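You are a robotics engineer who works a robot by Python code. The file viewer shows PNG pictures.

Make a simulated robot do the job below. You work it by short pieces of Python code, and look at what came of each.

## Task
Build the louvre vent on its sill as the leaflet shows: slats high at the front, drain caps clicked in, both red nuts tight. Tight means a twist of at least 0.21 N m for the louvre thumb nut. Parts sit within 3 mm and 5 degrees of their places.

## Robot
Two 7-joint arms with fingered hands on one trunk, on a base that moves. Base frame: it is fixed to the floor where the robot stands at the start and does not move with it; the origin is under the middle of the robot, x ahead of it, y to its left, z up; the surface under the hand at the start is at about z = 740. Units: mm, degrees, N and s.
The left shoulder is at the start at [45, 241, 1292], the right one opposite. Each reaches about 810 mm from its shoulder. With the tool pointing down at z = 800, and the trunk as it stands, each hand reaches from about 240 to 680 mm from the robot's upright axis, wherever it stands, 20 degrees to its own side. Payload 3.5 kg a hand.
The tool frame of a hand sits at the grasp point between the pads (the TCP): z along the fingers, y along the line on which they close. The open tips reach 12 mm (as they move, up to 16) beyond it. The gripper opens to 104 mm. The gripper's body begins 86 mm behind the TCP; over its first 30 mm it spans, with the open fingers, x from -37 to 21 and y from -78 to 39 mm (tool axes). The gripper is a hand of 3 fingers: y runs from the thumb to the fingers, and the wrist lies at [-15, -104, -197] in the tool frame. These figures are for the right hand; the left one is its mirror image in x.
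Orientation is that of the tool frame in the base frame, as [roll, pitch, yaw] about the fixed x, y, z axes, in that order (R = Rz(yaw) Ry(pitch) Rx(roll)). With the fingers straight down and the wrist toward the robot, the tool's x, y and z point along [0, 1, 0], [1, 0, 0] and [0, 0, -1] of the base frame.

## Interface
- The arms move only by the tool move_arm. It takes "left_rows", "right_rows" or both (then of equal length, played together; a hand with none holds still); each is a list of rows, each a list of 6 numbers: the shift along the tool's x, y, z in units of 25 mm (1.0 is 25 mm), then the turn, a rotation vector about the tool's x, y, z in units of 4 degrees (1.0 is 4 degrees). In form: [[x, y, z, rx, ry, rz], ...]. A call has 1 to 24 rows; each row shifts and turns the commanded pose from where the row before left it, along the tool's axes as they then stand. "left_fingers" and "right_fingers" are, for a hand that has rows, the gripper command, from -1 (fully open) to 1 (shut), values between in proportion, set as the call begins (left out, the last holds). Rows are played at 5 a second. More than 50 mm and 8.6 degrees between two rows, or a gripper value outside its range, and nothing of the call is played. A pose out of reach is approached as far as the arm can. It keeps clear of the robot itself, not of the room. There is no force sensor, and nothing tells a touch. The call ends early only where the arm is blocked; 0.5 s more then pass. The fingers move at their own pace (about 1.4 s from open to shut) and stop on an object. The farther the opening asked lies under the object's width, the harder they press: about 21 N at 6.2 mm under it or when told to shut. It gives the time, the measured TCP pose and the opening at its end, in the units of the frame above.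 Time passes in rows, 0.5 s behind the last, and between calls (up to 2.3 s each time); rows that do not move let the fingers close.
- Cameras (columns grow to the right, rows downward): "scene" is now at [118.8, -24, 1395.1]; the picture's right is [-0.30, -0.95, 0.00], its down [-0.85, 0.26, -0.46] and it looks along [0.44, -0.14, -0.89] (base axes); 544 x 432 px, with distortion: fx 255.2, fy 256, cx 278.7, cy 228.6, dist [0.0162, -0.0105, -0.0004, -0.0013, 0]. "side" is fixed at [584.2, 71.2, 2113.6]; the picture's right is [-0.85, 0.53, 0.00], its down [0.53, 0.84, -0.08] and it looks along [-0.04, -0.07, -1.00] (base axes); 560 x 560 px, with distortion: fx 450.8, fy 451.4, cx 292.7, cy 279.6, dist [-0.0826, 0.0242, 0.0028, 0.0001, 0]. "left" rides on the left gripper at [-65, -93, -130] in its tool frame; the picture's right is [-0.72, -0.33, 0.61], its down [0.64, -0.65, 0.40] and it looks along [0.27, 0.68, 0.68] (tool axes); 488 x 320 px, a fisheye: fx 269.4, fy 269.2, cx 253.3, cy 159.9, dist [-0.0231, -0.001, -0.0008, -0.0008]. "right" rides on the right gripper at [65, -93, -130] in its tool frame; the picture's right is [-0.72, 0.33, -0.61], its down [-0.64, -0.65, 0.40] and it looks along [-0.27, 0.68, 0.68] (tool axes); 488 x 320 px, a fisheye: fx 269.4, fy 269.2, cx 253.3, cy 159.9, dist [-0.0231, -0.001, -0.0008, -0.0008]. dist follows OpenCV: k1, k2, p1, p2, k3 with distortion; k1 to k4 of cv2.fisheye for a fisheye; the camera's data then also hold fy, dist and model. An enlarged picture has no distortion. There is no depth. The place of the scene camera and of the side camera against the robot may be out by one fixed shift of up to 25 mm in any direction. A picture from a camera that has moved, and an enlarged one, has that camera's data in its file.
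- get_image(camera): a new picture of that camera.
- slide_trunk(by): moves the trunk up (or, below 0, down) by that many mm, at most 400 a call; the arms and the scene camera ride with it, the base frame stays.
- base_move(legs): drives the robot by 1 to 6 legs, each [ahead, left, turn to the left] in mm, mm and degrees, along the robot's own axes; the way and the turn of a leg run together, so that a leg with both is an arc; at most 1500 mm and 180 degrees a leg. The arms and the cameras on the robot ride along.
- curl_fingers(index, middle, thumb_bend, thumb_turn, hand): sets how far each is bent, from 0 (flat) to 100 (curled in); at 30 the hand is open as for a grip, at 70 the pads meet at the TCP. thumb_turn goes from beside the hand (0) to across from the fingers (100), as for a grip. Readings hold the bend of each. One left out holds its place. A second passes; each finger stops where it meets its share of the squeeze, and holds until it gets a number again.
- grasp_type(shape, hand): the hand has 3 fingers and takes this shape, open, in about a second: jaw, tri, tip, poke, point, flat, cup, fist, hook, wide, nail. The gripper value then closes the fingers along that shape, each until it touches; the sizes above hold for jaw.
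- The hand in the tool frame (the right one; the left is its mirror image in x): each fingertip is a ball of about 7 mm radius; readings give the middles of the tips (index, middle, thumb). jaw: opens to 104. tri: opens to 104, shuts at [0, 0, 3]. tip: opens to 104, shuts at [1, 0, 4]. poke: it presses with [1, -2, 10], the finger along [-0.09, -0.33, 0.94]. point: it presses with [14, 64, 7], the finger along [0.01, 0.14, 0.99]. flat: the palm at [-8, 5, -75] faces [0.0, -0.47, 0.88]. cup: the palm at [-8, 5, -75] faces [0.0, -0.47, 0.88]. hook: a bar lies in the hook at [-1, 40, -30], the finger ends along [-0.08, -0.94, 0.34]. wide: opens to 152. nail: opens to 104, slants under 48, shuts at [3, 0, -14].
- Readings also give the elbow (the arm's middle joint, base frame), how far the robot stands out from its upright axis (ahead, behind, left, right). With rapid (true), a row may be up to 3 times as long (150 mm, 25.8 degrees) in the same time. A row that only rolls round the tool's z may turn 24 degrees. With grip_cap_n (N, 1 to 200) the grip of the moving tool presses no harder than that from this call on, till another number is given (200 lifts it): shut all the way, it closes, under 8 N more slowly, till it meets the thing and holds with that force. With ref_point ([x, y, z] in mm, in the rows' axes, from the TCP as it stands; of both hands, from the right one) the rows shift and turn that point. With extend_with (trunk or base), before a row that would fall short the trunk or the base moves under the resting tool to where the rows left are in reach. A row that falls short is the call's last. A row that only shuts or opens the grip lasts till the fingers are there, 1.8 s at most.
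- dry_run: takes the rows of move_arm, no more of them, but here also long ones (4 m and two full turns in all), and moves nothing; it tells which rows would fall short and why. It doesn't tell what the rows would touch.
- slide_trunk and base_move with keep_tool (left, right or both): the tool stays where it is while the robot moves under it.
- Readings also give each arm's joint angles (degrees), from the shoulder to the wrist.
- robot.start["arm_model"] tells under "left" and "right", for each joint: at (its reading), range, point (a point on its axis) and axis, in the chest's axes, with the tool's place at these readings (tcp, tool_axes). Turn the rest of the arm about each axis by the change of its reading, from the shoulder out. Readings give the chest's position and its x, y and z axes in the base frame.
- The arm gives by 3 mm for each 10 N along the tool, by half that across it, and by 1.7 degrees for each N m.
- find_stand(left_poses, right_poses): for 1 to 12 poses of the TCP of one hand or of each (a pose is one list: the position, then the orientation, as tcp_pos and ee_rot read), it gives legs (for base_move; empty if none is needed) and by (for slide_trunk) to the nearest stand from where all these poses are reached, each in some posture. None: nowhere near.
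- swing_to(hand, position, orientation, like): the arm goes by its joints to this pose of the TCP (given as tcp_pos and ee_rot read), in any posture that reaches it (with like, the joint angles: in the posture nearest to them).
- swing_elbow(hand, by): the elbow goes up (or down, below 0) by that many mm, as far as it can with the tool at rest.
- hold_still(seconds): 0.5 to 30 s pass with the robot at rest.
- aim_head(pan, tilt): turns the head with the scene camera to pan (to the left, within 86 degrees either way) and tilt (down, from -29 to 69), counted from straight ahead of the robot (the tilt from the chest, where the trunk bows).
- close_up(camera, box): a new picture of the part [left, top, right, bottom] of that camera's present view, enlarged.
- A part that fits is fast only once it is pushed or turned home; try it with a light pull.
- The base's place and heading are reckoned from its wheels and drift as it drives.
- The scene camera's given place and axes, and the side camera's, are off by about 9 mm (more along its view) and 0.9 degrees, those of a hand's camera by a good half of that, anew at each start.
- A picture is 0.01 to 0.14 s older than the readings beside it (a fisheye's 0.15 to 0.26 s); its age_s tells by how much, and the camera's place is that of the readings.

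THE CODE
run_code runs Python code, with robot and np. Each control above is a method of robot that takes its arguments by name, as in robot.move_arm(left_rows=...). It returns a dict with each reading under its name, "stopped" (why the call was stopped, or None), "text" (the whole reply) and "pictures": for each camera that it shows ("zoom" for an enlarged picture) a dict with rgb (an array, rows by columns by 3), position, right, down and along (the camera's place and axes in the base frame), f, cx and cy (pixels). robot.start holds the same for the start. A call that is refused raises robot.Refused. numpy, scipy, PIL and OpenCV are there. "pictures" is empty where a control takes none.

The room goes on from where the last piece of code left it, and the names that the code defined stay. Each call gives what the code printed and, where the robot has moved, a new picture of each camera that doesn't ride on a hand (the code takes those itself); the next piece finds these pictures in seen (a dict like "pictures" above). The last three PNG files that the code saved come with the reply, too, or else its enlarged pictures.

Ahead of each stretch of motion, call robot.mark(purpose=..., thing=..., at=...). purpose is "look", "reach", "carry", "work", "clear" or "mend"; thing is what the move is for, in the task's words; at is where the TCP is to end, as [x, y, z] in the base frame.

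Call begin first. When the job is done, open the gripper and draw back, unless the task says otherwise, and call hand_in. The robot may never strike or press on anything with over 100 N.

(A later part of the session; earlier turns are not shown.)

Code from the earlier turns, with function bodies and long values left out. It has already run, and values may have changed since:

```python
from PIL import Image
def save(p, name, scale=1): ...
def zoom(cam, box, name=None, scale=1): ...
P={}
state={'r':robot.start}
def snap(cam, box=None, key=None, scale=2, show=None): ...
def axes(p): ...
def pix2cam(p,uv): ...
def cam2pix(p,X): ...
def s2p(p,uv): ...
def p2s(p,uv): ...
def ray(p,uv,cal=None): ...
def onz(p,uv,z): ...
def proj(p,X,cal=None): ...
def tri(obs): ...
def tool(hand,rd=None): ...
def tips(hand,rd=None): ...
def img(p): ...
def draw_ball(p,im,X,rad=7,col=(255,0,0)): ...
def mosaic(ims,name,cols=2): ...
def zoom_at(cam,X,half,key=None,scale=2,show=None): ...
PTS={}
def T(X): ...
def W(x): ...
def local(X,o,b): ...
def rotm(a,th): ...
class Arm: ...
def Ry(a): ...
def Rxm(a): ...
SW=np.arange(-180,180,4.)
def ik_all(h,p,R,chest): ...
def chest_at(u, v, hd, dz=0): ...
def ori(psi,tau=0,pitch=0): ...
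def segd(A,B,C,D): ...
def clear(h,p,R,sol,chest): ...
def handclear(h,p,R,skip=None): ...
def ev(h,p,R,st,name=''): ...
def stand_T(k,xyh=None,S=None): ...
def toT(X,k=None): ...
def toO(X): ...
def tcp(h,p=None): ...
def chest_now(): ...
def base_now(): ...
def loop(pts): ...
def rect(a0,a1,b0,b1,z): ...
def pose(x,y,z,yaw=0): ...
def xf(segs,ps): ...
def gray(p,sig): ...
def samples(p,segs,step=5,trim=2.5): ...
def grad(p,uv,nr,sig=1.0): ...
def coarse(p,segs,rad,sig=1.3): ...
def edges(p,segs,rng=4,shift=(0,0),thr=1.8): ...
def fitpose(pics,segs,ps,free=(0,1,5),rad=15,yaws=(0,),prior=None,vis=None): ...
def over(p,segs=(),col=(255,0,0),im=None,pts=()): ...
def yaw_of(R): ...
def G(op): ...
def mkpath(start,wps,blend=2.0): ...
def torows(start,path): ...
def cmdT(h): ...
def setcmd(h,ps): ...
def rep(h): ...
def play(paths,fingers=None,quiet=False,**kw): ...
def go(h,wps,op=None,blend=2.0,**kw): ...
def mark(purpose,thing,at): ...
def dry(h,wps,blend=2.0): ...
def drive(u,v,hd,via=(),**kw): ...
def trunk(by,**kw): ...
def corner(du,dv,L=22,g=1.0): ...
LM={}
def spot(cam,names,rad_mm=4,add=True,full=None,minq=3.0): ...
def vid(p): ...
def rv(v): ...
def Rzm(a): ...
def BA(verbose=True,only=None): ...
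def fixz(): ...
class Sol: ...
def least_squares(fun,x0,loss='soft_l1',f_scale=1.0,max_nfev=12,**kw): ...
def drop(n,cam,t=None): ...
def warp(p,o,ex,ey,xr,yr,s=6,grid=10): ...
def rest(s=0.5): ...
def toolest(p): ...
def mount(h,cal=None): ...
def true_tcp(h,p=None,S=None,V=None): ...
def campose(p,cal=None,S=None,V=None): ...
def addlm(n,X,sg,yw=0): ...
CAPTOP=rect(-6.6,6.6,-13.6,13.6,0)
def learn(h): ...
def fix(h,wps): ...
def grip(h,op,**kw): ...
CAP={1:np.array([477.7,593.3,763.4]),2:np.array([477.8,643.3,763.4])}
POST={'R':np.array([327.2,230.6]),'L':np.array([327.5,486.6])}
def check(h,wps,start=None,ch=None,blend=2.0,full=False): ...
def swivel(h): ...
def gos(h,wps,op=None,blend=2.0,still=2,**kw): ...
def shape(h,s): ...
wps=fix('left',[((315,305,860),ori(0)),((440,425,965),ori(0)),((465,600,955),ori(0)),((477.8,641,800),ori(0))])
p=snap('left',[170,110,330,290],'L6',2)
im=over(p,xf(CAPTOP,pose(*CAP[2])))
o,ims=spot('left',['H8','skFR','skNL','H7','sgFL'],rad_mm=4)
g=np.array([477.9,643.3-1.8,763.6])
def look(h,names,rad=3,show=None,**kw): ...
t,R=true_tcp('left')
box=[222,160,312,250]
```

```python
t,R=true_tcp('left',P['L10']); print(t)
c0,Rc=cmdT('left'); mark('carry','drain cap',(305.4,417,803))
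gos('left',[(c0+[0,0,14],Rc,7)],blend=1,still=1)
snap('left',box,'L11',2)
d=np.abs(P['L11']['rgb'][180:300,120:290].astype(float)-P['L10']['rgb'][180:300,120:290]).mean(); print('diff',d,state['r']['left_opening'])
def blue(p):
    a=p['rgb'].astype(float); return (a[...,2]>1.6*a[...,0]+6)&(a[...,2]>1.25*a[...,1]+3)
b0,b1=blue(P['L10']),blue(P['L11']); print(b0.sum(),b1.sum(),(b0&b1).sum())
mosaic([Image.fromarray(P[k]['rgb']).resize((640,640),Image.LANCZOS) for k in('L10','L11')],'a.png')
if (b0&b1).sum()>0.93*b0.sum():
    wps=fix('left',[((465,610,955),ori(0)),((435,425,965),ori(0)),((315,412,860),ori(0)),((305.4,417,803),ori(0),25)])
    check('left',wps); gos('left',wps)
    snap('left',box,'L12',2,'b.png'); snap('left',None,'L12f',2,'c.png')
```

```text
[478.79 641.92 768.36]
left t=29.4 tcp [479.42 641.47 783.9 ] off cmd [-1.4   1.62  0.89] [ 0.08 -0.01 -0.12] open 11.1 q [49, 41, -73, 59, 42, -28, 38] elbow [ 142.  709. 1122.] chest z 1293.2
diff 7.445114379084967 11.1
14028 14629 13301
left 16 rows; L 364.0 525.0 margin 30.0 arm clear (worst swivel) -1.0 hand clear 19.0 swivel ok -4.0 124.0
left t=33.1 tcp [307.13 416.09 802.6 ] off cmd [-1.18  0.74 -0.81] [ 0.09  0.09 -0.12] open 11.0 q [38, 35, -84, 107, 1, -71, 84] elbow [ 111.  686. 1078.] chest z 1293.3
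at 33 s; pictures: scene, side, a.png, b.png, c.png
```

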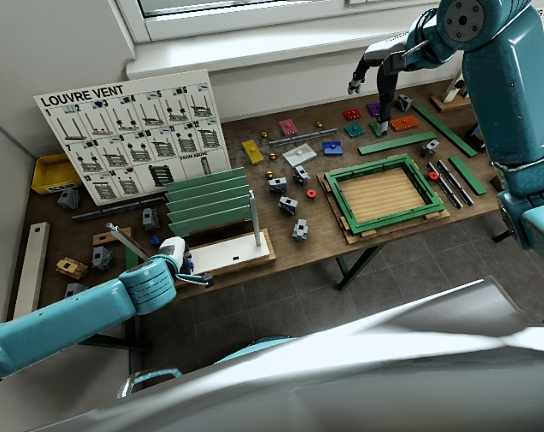

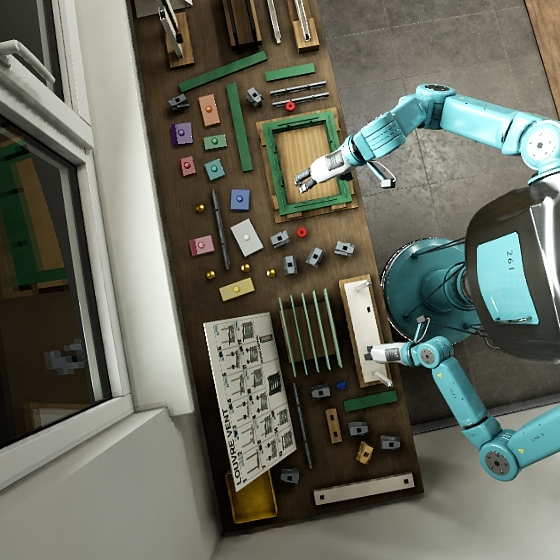

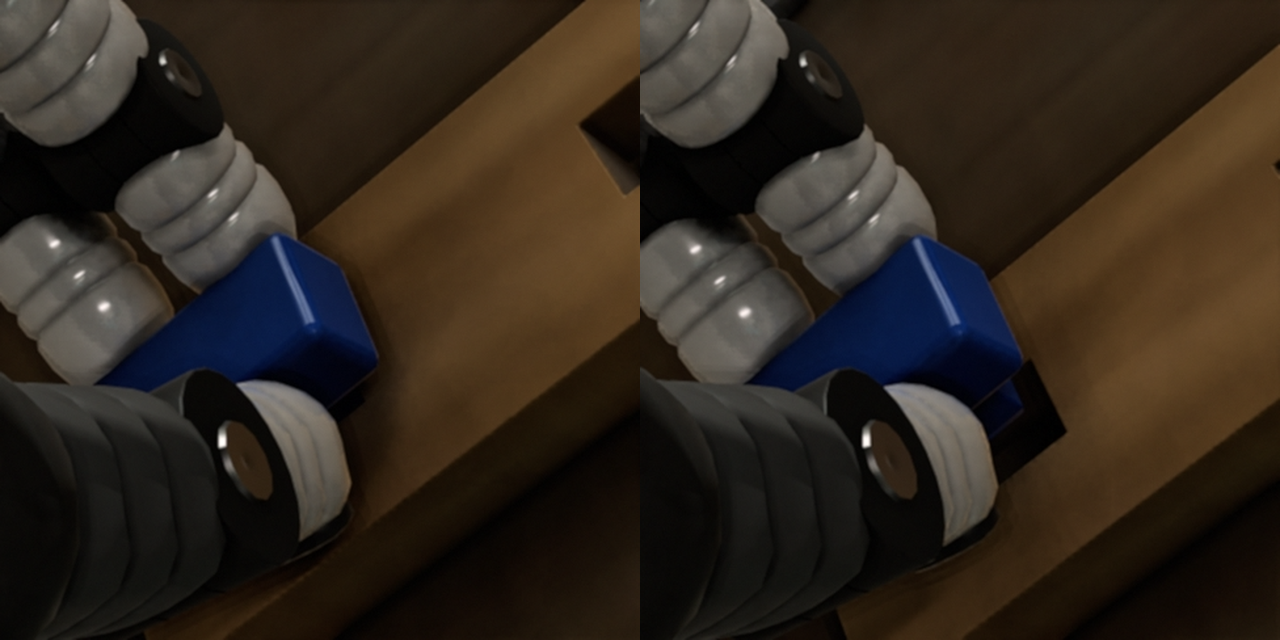

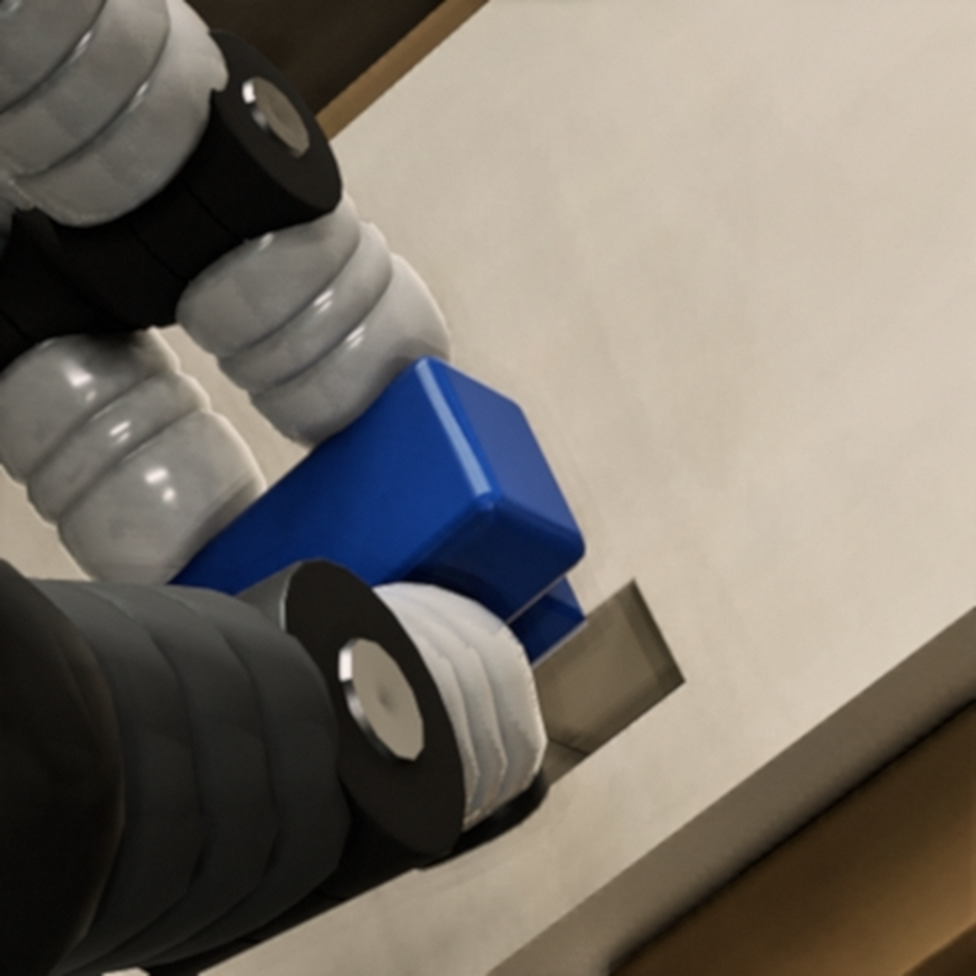

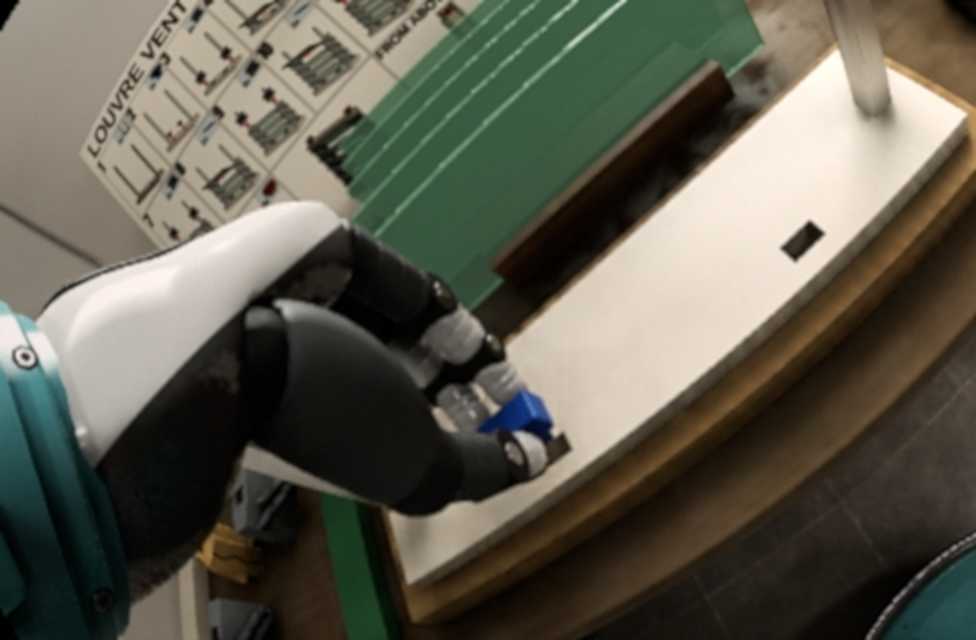

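```python
ims=look('left',['dR','sNL','bNL','sFL','sFR','bNR'])
ims+=look('scene',['dR','H1','H8','H7','sNR'])
mosaic(ims,'c.png',8)
t,R=true_tcp('left'); print(t); learn('left')
pc=zoom_at('scene',(305.4,418.6,785),23,'C12',2)
def boxe(a,b,z0,z1): return rect(-a,a,-b,b,z0)+rect(-a,a,-b,b,z1)+[(np.array([s*a,q*b,z0]),np.array([s*a,q*b,z1])) for s in(-1,1) for q in(-1,1)]
CAPM=boxe(6.8,13.8,-0.3,-10)+boxe(4,7.65,-10,-19)
def pnp(obs,ps,sig=(3,3,3,8,8,8)):
    def mk(x): return ps[0]+x[:3],rv(x[3:])@ps[1]
    def res(x):
        t,R=mk(x); o=[]
        for k,uv,X in obs:
            c,d=ray(k,uv); w=t+R@np.array(X,float)-c; o.append((w-d[0]*(w@d[0]))/0.2)
        return np.concatenate(o+[x/np.array(sig,float)])
    s=least_squares(res,np.zeros(6),loss='linear'); print('pnp',s.x,'res',np.linalg.norm(res(s.x)[:-6].reshape(-1,3),axis=1)*0.2); return mk(s.x)
ps=pnp([('L12',(426,362),(6.5,-13.5,-0.4)),('L12',(488,497),(-6.5,-13.5,-0.4)),('L12',(584,552),(-6.7,-13.7,-9.9)),('L12',(519,404),(6.7,-13.7,-9.9)),('L12',(585,620),(-4,-7.65,-19))],(t+[0,1.8,-2],np.eye(3)),(1,1,1,5,5,5))
hole=xf(LM['dL'][0],pose(*PTS['dL']))
over('L12',hole,(0,255,0),over('L12',xf(CAPM,ps))).save('a.png'); over('C12',hole,(0,255,0),over('C12',xf(CAPM,ps))).save('b.png')
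print(ps[0],ps[0]+ps[1]@[0,0,-20],PTS['dL'])
```

```text
left {'dR': ([-0.2, 0.1], np.float64(28.8), 'ok'), 'sNL': ([-0.1, -0.5], np.float64(16.3), 'ok'), 'bNL': ([-0.3, -0.3], np.float64(11.7), 'ok'), 'sFR': ([2.9, -2.7], np.float64(0.8), 'BAD')}
scene {'dR': ([0.1, -0.2], np.float64(41.1), 'ok'), 'H1': ([-0.0, -0.3], np.float64(21.7), 'ok'), 'H8': ([0.3, -0.0], np.float64(14.9), 'ok'), 'H7': ([0.3, -0.2], np.float64(18.3), 'ok'), 'sNR': ([0.1, 0.3], np.float64(24.8), 'ok')}
[306.01 416.92 802.89]
left true-cmd [-2.35  1.33 -0.52] [ 0.12  0.14 -0.16]
pnp [ 1.01 -0.23 -0.67 -0.93  5.38  1.04] res [0.47 0.25 0.1  0.23 0.26]
[307.02 418.49 800.22] [305.15 418.14 780.31] [305.23 418.66 769.26]
at 33 s; pictures: c.png, a.png, b.png
```

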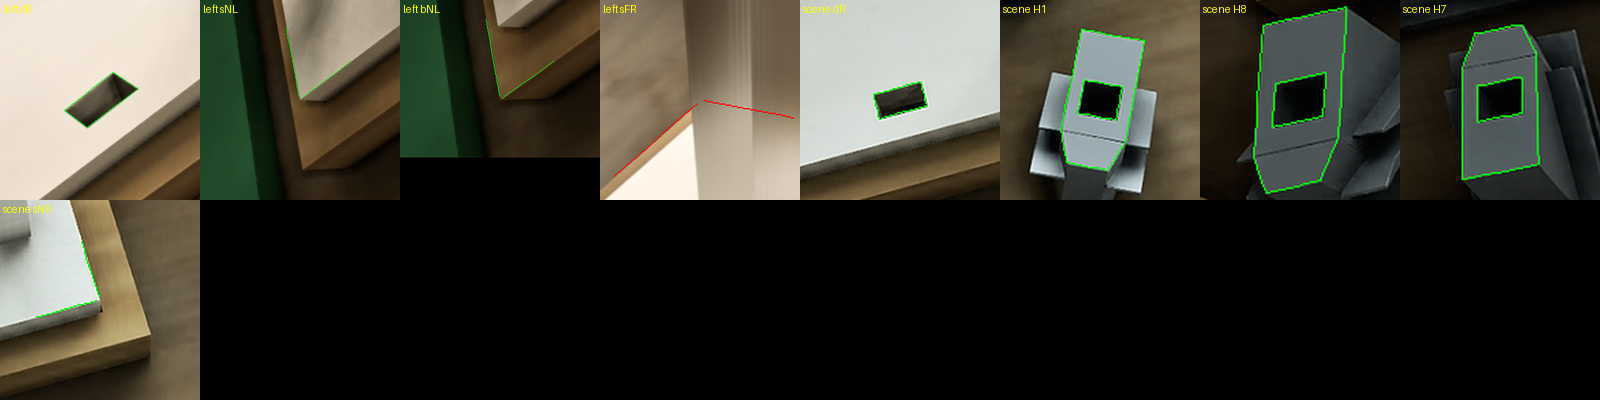

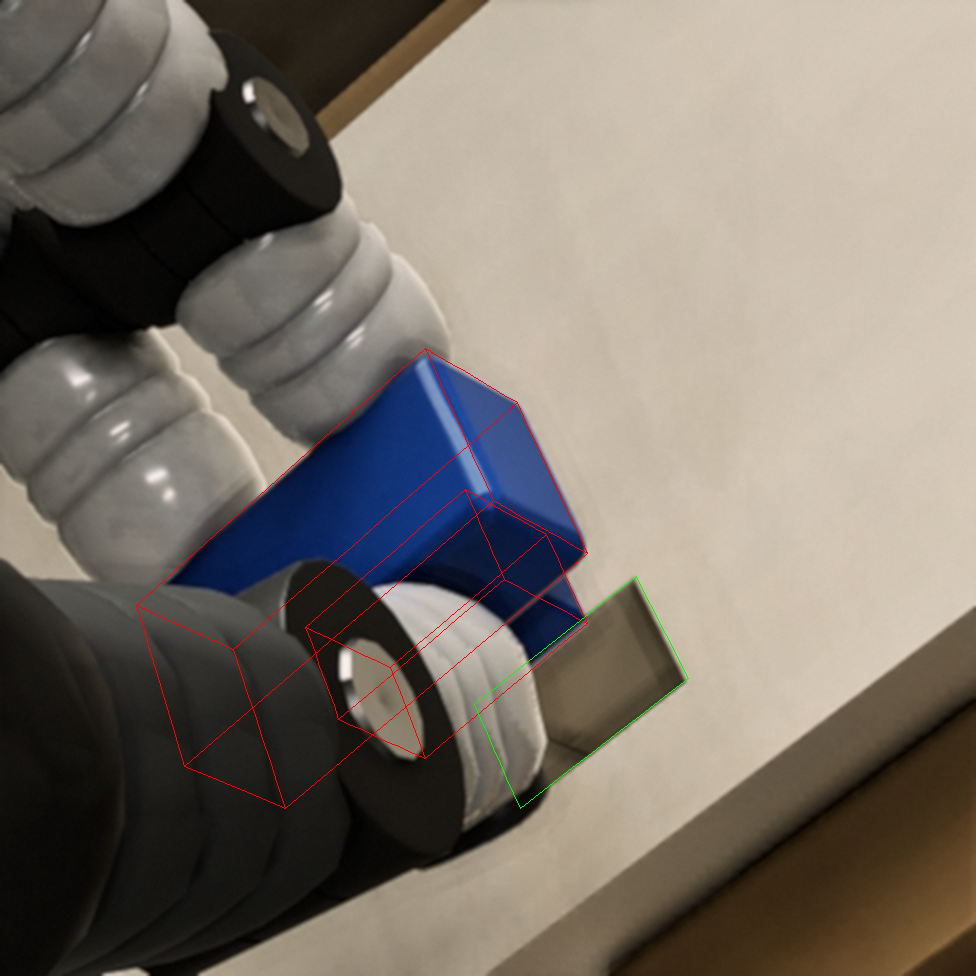

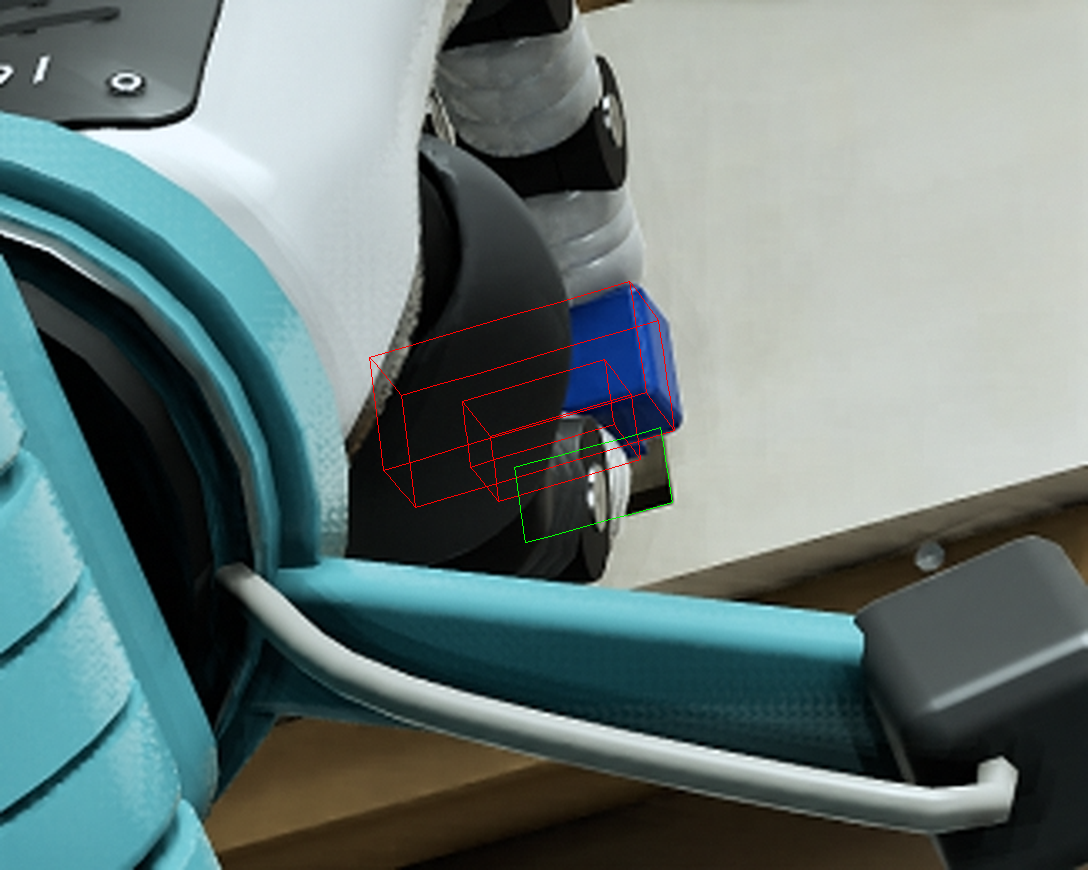

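```python
c0,Rc=cmdT('left'); mark('work','drain cap',(305.3,417.9,782))
gos('left',[(c0+[0,1.0,-8],Rc,6),(c0+[-0.2,1.0,-14],Rc,3),(c0+[-0.9,1.0,-21],Rc,3)],blend=1,still=1)
look('left',['dR','sNL','bNL']); t,R=true_tcp('left'); print(t,state['r']['left_fingertips'])
p=snap('left',box,'L13',2); seat=pose(*(PTS['dL']+[0,0,10]))
over(p,xf(boxe(6.8,13.8,-0.3,-10),seat)).save('a.png')
```

```text
left t=34.8 tcp [305.26 417.75 783.7 ] off cmd [-2.2   1.16  1.29] [ 0.09  0.09 -0.12] open 11.0 q [37, 34, -84, 103, -1, -68, 85] elbow [ 107.  681. 1071.] chest z 1293.3
left {'dR': ([-1.1, -0.3], np.float64(27.2), 'ok'), 'sNL': ([-0.9, -2.3], np.float64(14.7), 'ok'), 'bNL': ([-1.0, -2.0], np.float64(11.0), 'ok')}
[306.   418.05 783.93] [[-5.5, 11.5, 3.8], [11.1, 11.8, 4.1], [-0.6, -13.2, 3.2]]
at 35 s; pictures: scene, side, a.png
```

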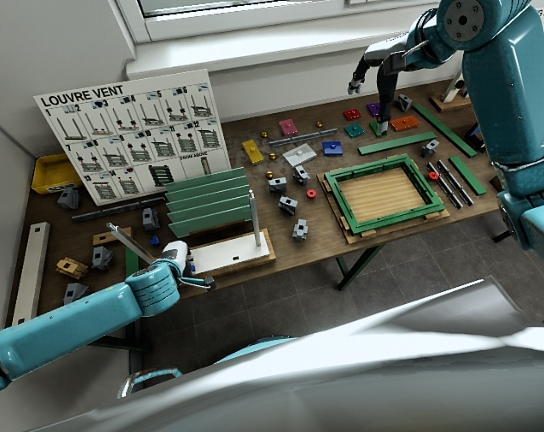

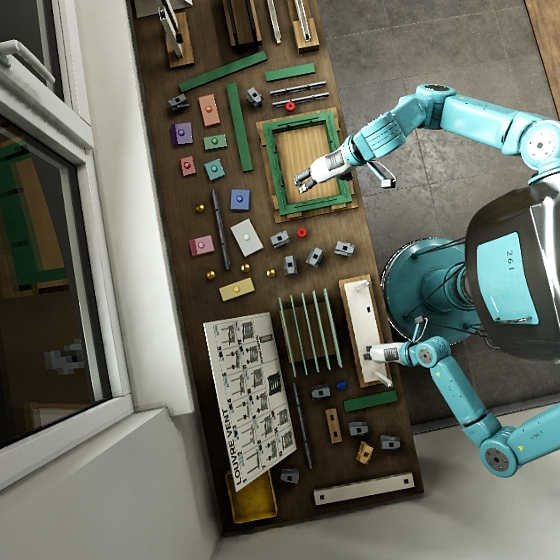

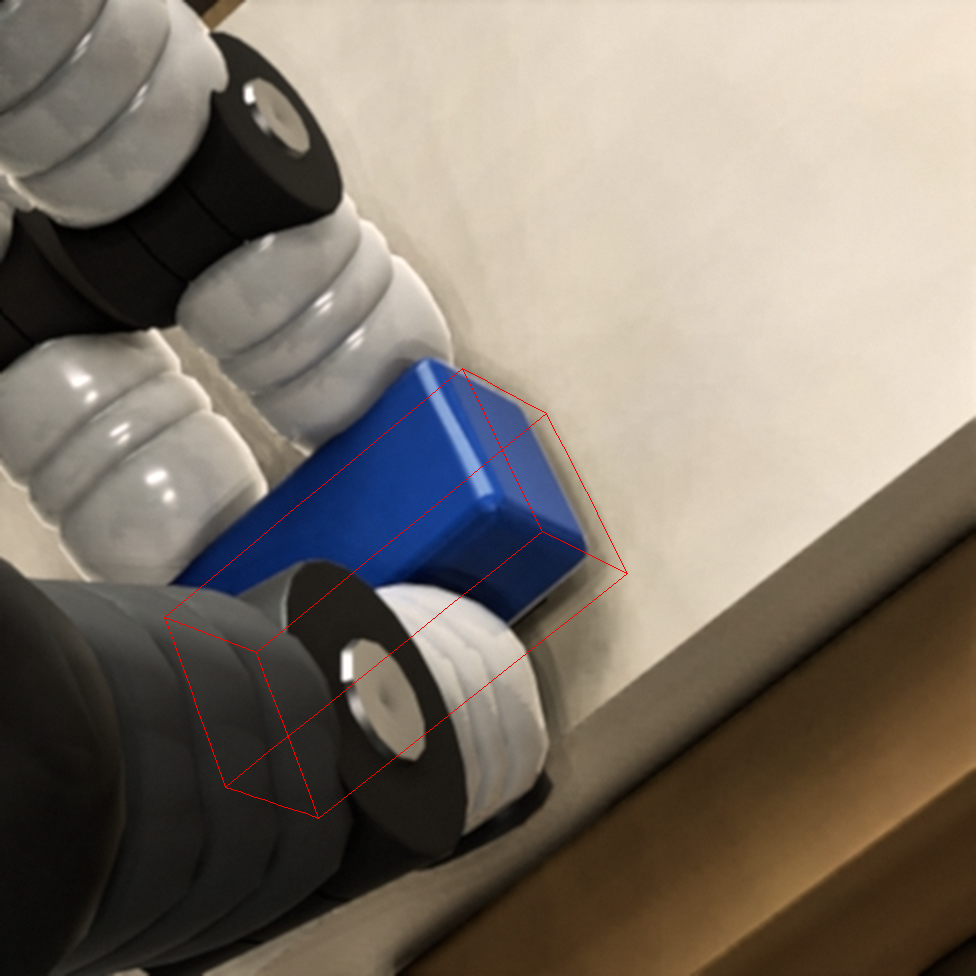

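```python
mark('work','drain cap',(303,416.5,784))
grip('left',24,quiet=True)
up=np.array([303.0,416.3,801])
go('left',fix('left',[((305.3,417.5,798),ori(0),12),(up,ori(0),12)]),blend=1,quiet=True)
p=snap('left',box,'L14',2)
grip('left',0,grip_cap_n=200); print(state['r']['left_fingertips'])
gos('left',fix('left',[(up-[0,0,7],ori(0),6),(up-[0,0,18],ori(0),3)]),blend=1,still=1); print(state['r']['left_fingertips'])
look('left',['dR','sNL','bNL']); t,R=true_tcp('left'); print(t)
p=snap('left',box,'L15',2)
mosaic([img('L14').resize((640,640)),over(p,xf(boxe(6.8,13.8,-0.3,-10),seat)).resize((640,640),Image.LANCZOS)],'a.png')
```

```text
left t=38.4 tcp [303.04 415.96 801.4 ] off cmd [-2.31  0.99 -0.12] [ 0.12  0.04 -0.31] open 0.1 q [37, 35, -83, 107, 0, -71, 84] elbow [ 110.  684. 1077.] chest z 1293.3
[[-5.7, 3.8, 4.2], [10.7, 4.1, 3.4], [1.0, -3.9, 2.7]]
left t=40.1 tcp [304.13 415.62 792.9 ] off cmd [-1.22  0.65  9.38] [-0.18 -0.36 -0.01] open 0.1 q [37, 35, -84, 105, -1, -70, 86] elbow [ 110.  682. 1073.] chest z 1295.5
[[-5.8, 2.1, 4.4], [10.2, 4.4, 2.8], [2.5, -1.2, 2.2]]
left {'dR': ([0.1, 0.0], np.float64(27.1), 'ok'), 'sNL': ([-1.1, -0.8], np.float64(16.1), 'ok'), 'bNL': ([-1.7, -0.5], np.float64(12.4), 'ok')}
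[304.16 415.62 791.89]
at 40 s; pictures: scene, side, a.png
```

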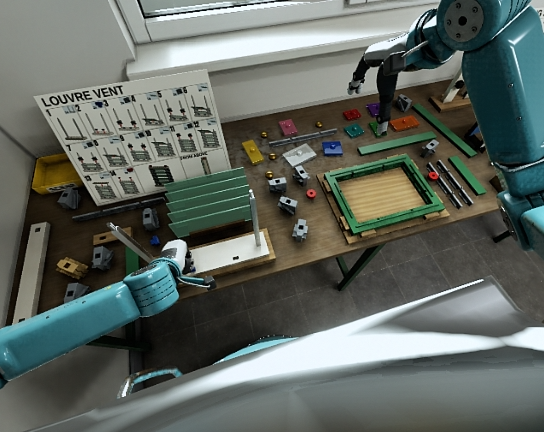

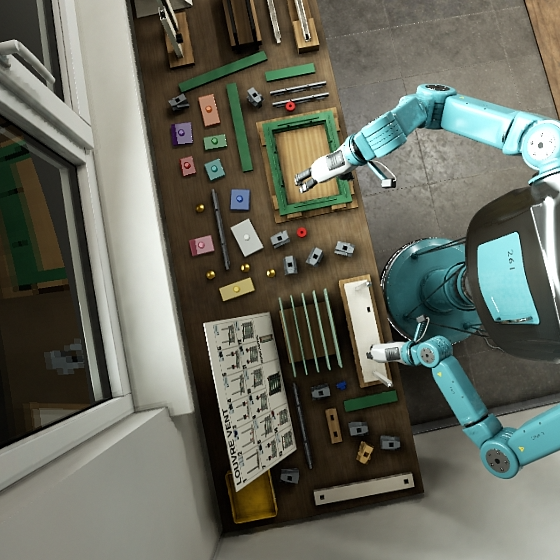

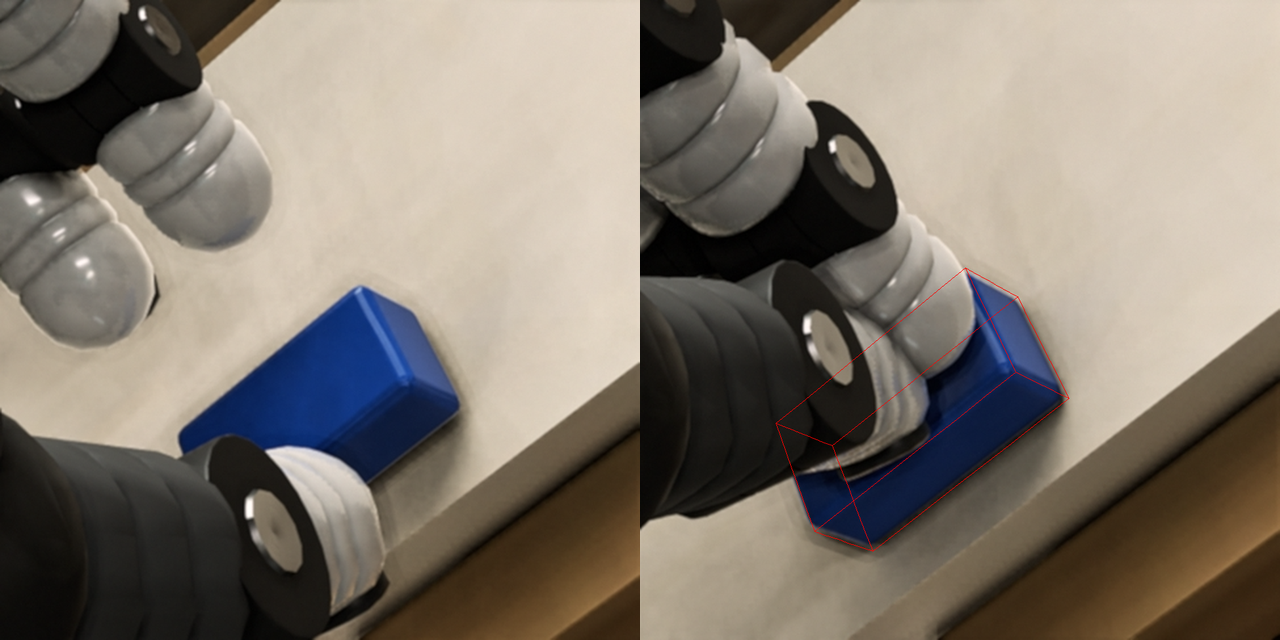

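```python
mark('work','drain cap',(305.3,417,795))
go('left',fix('left',[((304.5,416.7,797),ori(0),10)]),blend=1,quiet=True)
grip('left',24,quiet=True)
go('left',fix('left',[((305.3,417,781.8),ori(0),8)]),blend=1,quiet=True)
grip('left',0,grip_cap_n=2.5)
go('left',fix('left',[((305.3,417,785.5),ori(0),2)]),blend=1)
look('left',['dR','sNL','bNL']); p=snap('left',box,'L16',2)
grip('left',26,quiet=True)
mark('clear','drain cap',(300,417,815))
gos('left',fix('left',[((305.3,417,800),ori(0),15),((300,417,815),ori(0))]),blend=1)
look('left',['dR','sNL','bNL']); p=zoom_at('left',seat[0],35,'L17',2)
mosaic([over(k,xf(boxe(6.8,13.8,-0.3,-10),seat)).resize((640,640),Image.LANCZOS) for k in('L16','L17')],'a.png')
```

```text
left t=44.3 tcp [307.78 416.98 782.3 ] off cmd [ 0.13  1.31 -0.02] [0.12 0.14 0.19] open 10.8 q [36, 34, -84, 103, -1, -69, 85] elbow [ 110.  680. 1070.] chest z 1294.0
left t=45.4 tcp [307.34 417.03 784.1 ] off cmd [-0.31  1.36 -1.92] [0.12 0.04 0.39] open 9.7 q [36, 34, -83, 103, -1, -69, 85] elbow [ 105.  679. 1071.] chest z 1294.0
left {'dR': ([0.9, 0.5], np.float64(27.6), 'ok'), 'sNL': ([0.7, 1.0], np.float64(14.5), 'ok'), 'bNL': ([-0.1, 0.9], np.float64(11.3), 'ok')}
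left t=47.9 tcp [302.15 416.91 817.4 ] off cmd [-0.2   1.24  1.88] [0.12 0.14 0.19] open 24.7 q [39, 36, -83, 110, 2, -74, 84] elbow [ 113.  691. 1081.] chest z 1294.0
left {'dR': ([0.3, -0.4], np.float64(27.3), 'ok'), 'sNL': ([0.7, 0.5], np.float64(16.3), 'ok'), 'bNL': ([0.1, 0.7], np.float64(12.0), 'ok')}
at 48 s; pictures: scene, side, a.png
```

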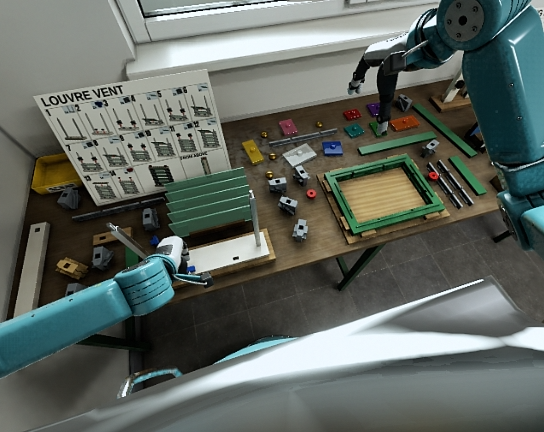

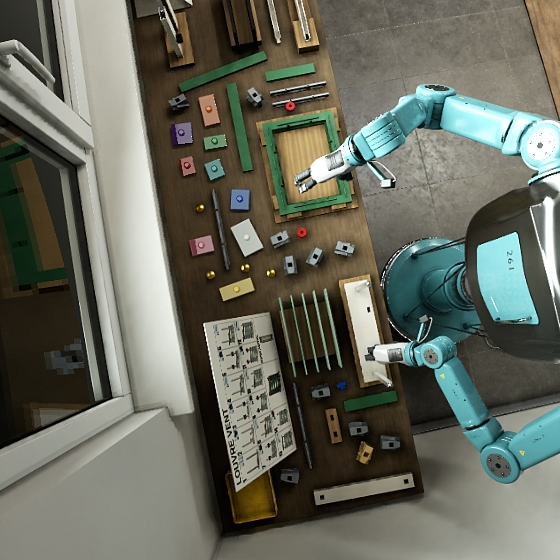

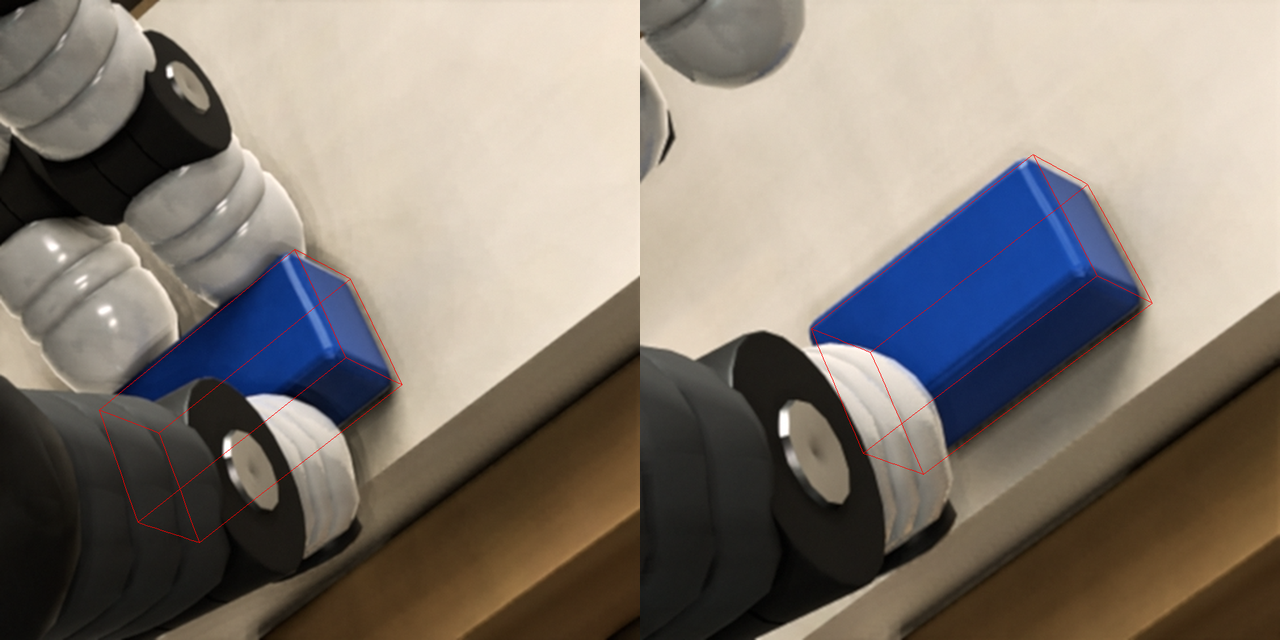

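```python
def handpts(h,op=50):
    s=1 if h=='right' else -1; o=op/2+8; pts=[]
    def cap(a,b,r,n=6):
        for t in np.linspace(0,1,n): pts.append((*(np.array(a,float)*(1-t)+np.array(b,float)*t),r))
    cap((-15,-104,-197),(-15,-65,-145),41)
    for x in(-14,7):
        cap((x,25,-88),(x,-40,-150),15); cap((x,25,-88),(x,-20,-85),14)
        cap((x*0.8,25,-85),(x*0.8,o+14,-38),10); cap((x*0.8,o+14,-38),(x*0.8,o,4),9)
    cap((2,-45,-105),(2,-o*0.5-22,-60),23); cap((0,-o*0.5-25,-50),(0,-o,3),10)
    cap((65,-97,-136),(65,-97,-136),24,1); cap((60,-97,-138),(0,-85,-165),12)
    a=np.array(pts); a[:,0]*=s; return a
BOX={'slats':((421,211,739),(562,446,822)),'sill':((292,208,739),(363,509,769)),'board':((279,194,739),(377,524,758)),'wall':((-900,888,0),(1200,990,2500))}
def boxd(X,b): return np.linalg.norm(np.maximum(0,np.maximum(np.array(b[0])-X,X-np.array(b[1]))),axis=1)
def handclear(h,p,R,op=None,names=False,skip=()):
    a=handpts(h,state.get('op',40) if op is None else op); X=np.array(p)+a[:,:3]@R.T; d={}
    for k in POST: d['post'+k]=(boxd(X,((POST[k][0]-6,POST[k][1]-6,769),(POST[k][0]+6,POST[k][1]+6,1012)))-a[:,3]).min()
    far=a[:,2]<-25
    for k in BOX: d[k]=(boxd(X[far],BOX[k])-a[far,3]).min()
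    k=min((k for k in d if k not in skip),key=d.get); return {k:round(v) for k,v in d.items() if v<40} if names else d[k]
CL=np.array([429.8,503.3,746.3]); ylong=14.4
R1=ori(ylong-90,-30); ctr=CL+Rzm(ylong)@[0,5.2,0]       # middle between the head's top and the stem's end
g=ctr-R1@[-0.8,0,3.8]; g[2]+=0.5; print(g,handclear('left',g,R1,32,True))
print(handclear('left',(313,365,780),ori(-90,-30),32,True),handclear('right',(313,365,780),ori(0,-35),40,True),handclear('right',(305,298,780),ori(90,55),40,True))
wps=fix('left',[((270,420,835),ori(-45,-15)),((285,500,830),ori(-85,-30)),((300,590,825),ori(-85,-30)),((420,575,815),R1),(g+[0,0,32],R1,25)])
check('left',wps,full=True)
```

```text
[427.34 508.04 750.49] {'postL': 12, 'slats': 11, 'sill': 25, 'board': 23}
{'sill': 25, 'board': 36} {'postR': 35, 'sill': 20, 'board': 31} {'postR': 26, 'sill': 18, 'board': 25}
left 21 rows; L 343.0 491.0 margin 25.0 arm clear (worst swivel) 4.0 hand clear 5.0 swivel ok -4.0 124.0
[[301 416 816 378  33   4  37  -4 132]
 [297 416 819 373  32   6  42  -4 132]
 [292 417 822 366  30   8  49  -4 132]
 [287 417 826 359  29  10  55  -8 132]
 [282 418 829 353  27  12  59  -8 132]
 [277 418 833 348  26  13  63  -8 132]
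 [274 423 835 344  25  17  63  -8 128]
 [276 436 834 343  25  22  54  -8 128]
 [278 451 834 346  25  27  43  -8 128]
 [281 466 833 352  27  31  32  -8 128]
 [284 481 832 359  29  35  22  -8 128]
 [288 502 830 370  31  31  10  -8 124]
 [294 536 828 384  35  21  13  -8 124]
 [307 572 826 404  40  16  31  -8 124]
 [338 584 823 426  47  23  36  -8 128]
 [382 579 819 451  54  41  37  -8 128]
 [413 568 813 471  60  59  39  -8 132]
 [425 550 804 480  64  74  36  -8 132]
 [427 528 794 485  65  63  24  -8 132]
 [429 512 786 489  66  47  10  -8 132]
 [430 507 783 491  65  42   5  -8 132]]
at 48 s; pictures: none, as the robot has not moved
```

```python
for tau in(-15,-20,-23,-26):
    R1=ori(ylong-90,tau); g=ctr-R1@[-0.8,0,3.8]
    print(tau,handclear('left',g,R1,32,True),handclear('left',g+[0,0,32],R1,32,True),[handclear('left',(u,v,780),ori(-90,tau),32,True) for u,v in((310,365),(296,380),(296,420),(296,470))])
    print(ev('left',(310,365,780),ori(-90,tau),(*base_now(),0)))
    s=ik_all('left',np.array((310,365,780)),ori(-90,tau),chest_now()); print(np.c_[SW,clear('left',0,0,s,chest_now())][(SW>20)&(SW<110)][::3].T)
    s=ik_all('left',g,R1,chest_now()); print(np.c_[SW,clear('left',0,0,s,chest_now())][(SW>20)&(SW<110)][::3].T[1])
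```

```text
-15 {'slats': 12, 'sill': 39, 'board': 33} {'slats': 12} [{'postL': 8, 'sill': 29, 'board': 40}, {'postL': 17, 'sill': 29, 'board': 40}, {'postL': 8, 'sill': 29, 'board': 40}, {'postL': 15, 'sill': 29, 'board': 40}]
               L=449 hc=8 |a sw -24..136 best sw-16 m9 c-1 q[5, -14, 3, 91, 24, -81, -101] |b sw -24..136 best sw-16 m8 c-1 q[5, -14, 3, 91, -156, 81, 79]
[[ 24.    36.    48.    60.    72.    84.    96.   108.  ]
 [ -1.43  -1.43  -1.43  -1.43  -1.43  -1.43  -1.43  -1.43]]
[57.01 59.76 61.12 62.28 62.48 62.48 62.48 62.48]
-20 {'postL': 31, 'slats': 11, 'sill': 34, 'board': 30} {'postL': 31, 'slats': 11} [{'postL': 23, 'sill': 28, 'board': 39}, {'postL': 29, 'sill': 29, 'board': 39}, {'postL': 20, 'sill': 29, 'board': 39}, {'postL': 15, 'sill': 29, 'board': 39}]
               L=440 hc=23 |a sw -24..136 best sw-8 m14 c15 q[2, -9, -3, 93, 29, -74, -99] |b sw -24..136 best sw-8 m13 c15 q[2, -9, -3, 93, -151, 74, 81]
[[ 24.    36.    48.    60.    72.    84.    96.   108.  ]
 [ 14.77  14.77  14.77  14.77  14.77  14.77  14.77  14.77]]
[52.64 53.91 53.91 53.91 53.91 53.91 53.91 53.91]
-23 {'postL': 25, 'slats': 11, 'sill': 31, 'board': 28} {'postL': 25, 'slats': 11} [{'postL': 31, 'sill': 27, 'board': 38}, {'postL': 36, 'sill': 28, 'board': 38}, {'postL': 27, 'sill': 28, 'board': 38}, {'postL': 14, 'sill': 28, 'board': 38}]
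               L=436 hc=27 |a sw -24..132 best sw-4 m17 c24 q[0, -6, -6, 95, 31, -69, -99] |b sw -24..132 best sw0 m17 c24 q[0, -3, -9, 95, -147, 68, 84]
[[ 24.    36.    48.    60.    72.    84.    96.   108.  ]
 [ 24.43  24.43  24.43  24.43  24.43  24.43  24.43  24.43]]
[49.83 49.83 49.83 49.83 49.83 49.83 49.83 49.83]
-26 {'postL': 19, 'slats': 11, 'sill': 28, 'board': 26} {'postL': 19, 'slats': 11} [{'postL': 38, 'sill': 26, 'board': 37}, {'sill': 28, 'board': 37}, {'postL': 34, 'sill': 28, 'board': 37}, {'postL': 14, 'sill': 28, 'board': 37}]
               L=432 hc=26 |a sw -24..132 best sw4 m23 c34 q[-1, 0, -12, 96, 35, -63, -95] |b sw -24..132 best sw20 m23 c34 q[3, 11, -24, 96, -141, 56, 96]
[[ 24.    36.    48.    60.    72.    84.    96.   108.  ]
 [ 33.96  33.96  33.96  33.96  33.96  33.96  33.96  33.96]]
[46.61 46.61 46.61 46.61 46.61 46.61 46.61 46.61]
at 48 s; pictures: none, as the robot has not moved
```

```python
TAU1=-23; R1=ori(ylong-90,TAU1); g=ctr-R1@[-0.8,0,3.8]; g[2]+=0.5
mark('mend','drain cap',g)
shape('left','tip')
wps=fix('left',[((268,420,835),ori(-45,-15)),((275,500,830),ori(-85,TAU1)),((290,590,825),ori(-85,TAU1)),((425,580,812),R1),(g+[0,0,28],R1,25)])
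check('left',wps); gos('left',wps,op=32)
print(state['r']['left_fingertips'],state['r']['left_bend'],swivel('left'))
look('left',['H7','bFL','sFL','sgFR','skFR'],show='c.png'); learn('left'); t,R=true_tcp('left')
Rcap=Rzm(ylong)@np.array([[0,0,1],[1,0,0],[0,-1,0]]).T@np.diag([-1,1,1]); Rcap[:,0]=np.cross(Rcap[:,1],Rcap[:,2]); capL=(CL+Rcap@[0,0,5],Rcap)
p=snap('left',[190,130,330,270],'L18',2); im=over(p,xf(CAPM,capL))
for X in state['r']['left_fingertips']: draw_ball(p,im,t+R@X)
im.save('a.png'); snap('left',None,'L18f',2,'b.png')
```

```text
left tip None 100.0 [[-0.2, 55.8, 2.9], [8.0, -3.4, -45.8], [0.2, -59.0, 1.3]] [31.0, 92.0, 33.0, 97.0]
left 21 rows; L 342.0 505.0 margin 25.0 arm clear (worst swivel) 5.0 hand clear 5.0 swivel ok -4.0 124.0
left t=53.8 tcp [428.79 506.61 780.  ] off cmd [-1.34 -0.21  0.87] [0.01 0.21 0.05] open 32.2 q [71, 37, -122, 72, 19, 4, 25] elbow [ 191.  695. 1180.] chest z 1294.0
[[0.1, 23.2, 4.1], [9.0, -4.2, -46.7], [-0.2, -24.2, 2.8]] [57.0, 93.0, 58.0, 100.0] 116.0
left {'H7': ([-2.2, -2.3], np.float64(0.2), 'BAD'), 'bFL': ([0.2, -1.9], np.float64(12.6), 'ok'), 'sFL': ([0.4, -1.5], np.float64(19.9), 'ok'), 'sgFR': ([0.1, -0.7], np.float64(9.0), 'ok'), 'skFR': ([0.4, -1.4], np.float64(10.4), 'ok')}
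left true-cmd [-1.19  1.38  0.23] [0.07 0.02 0.03]
at 54 s; pictures: scene, side, c.png, a.png, b.png
```

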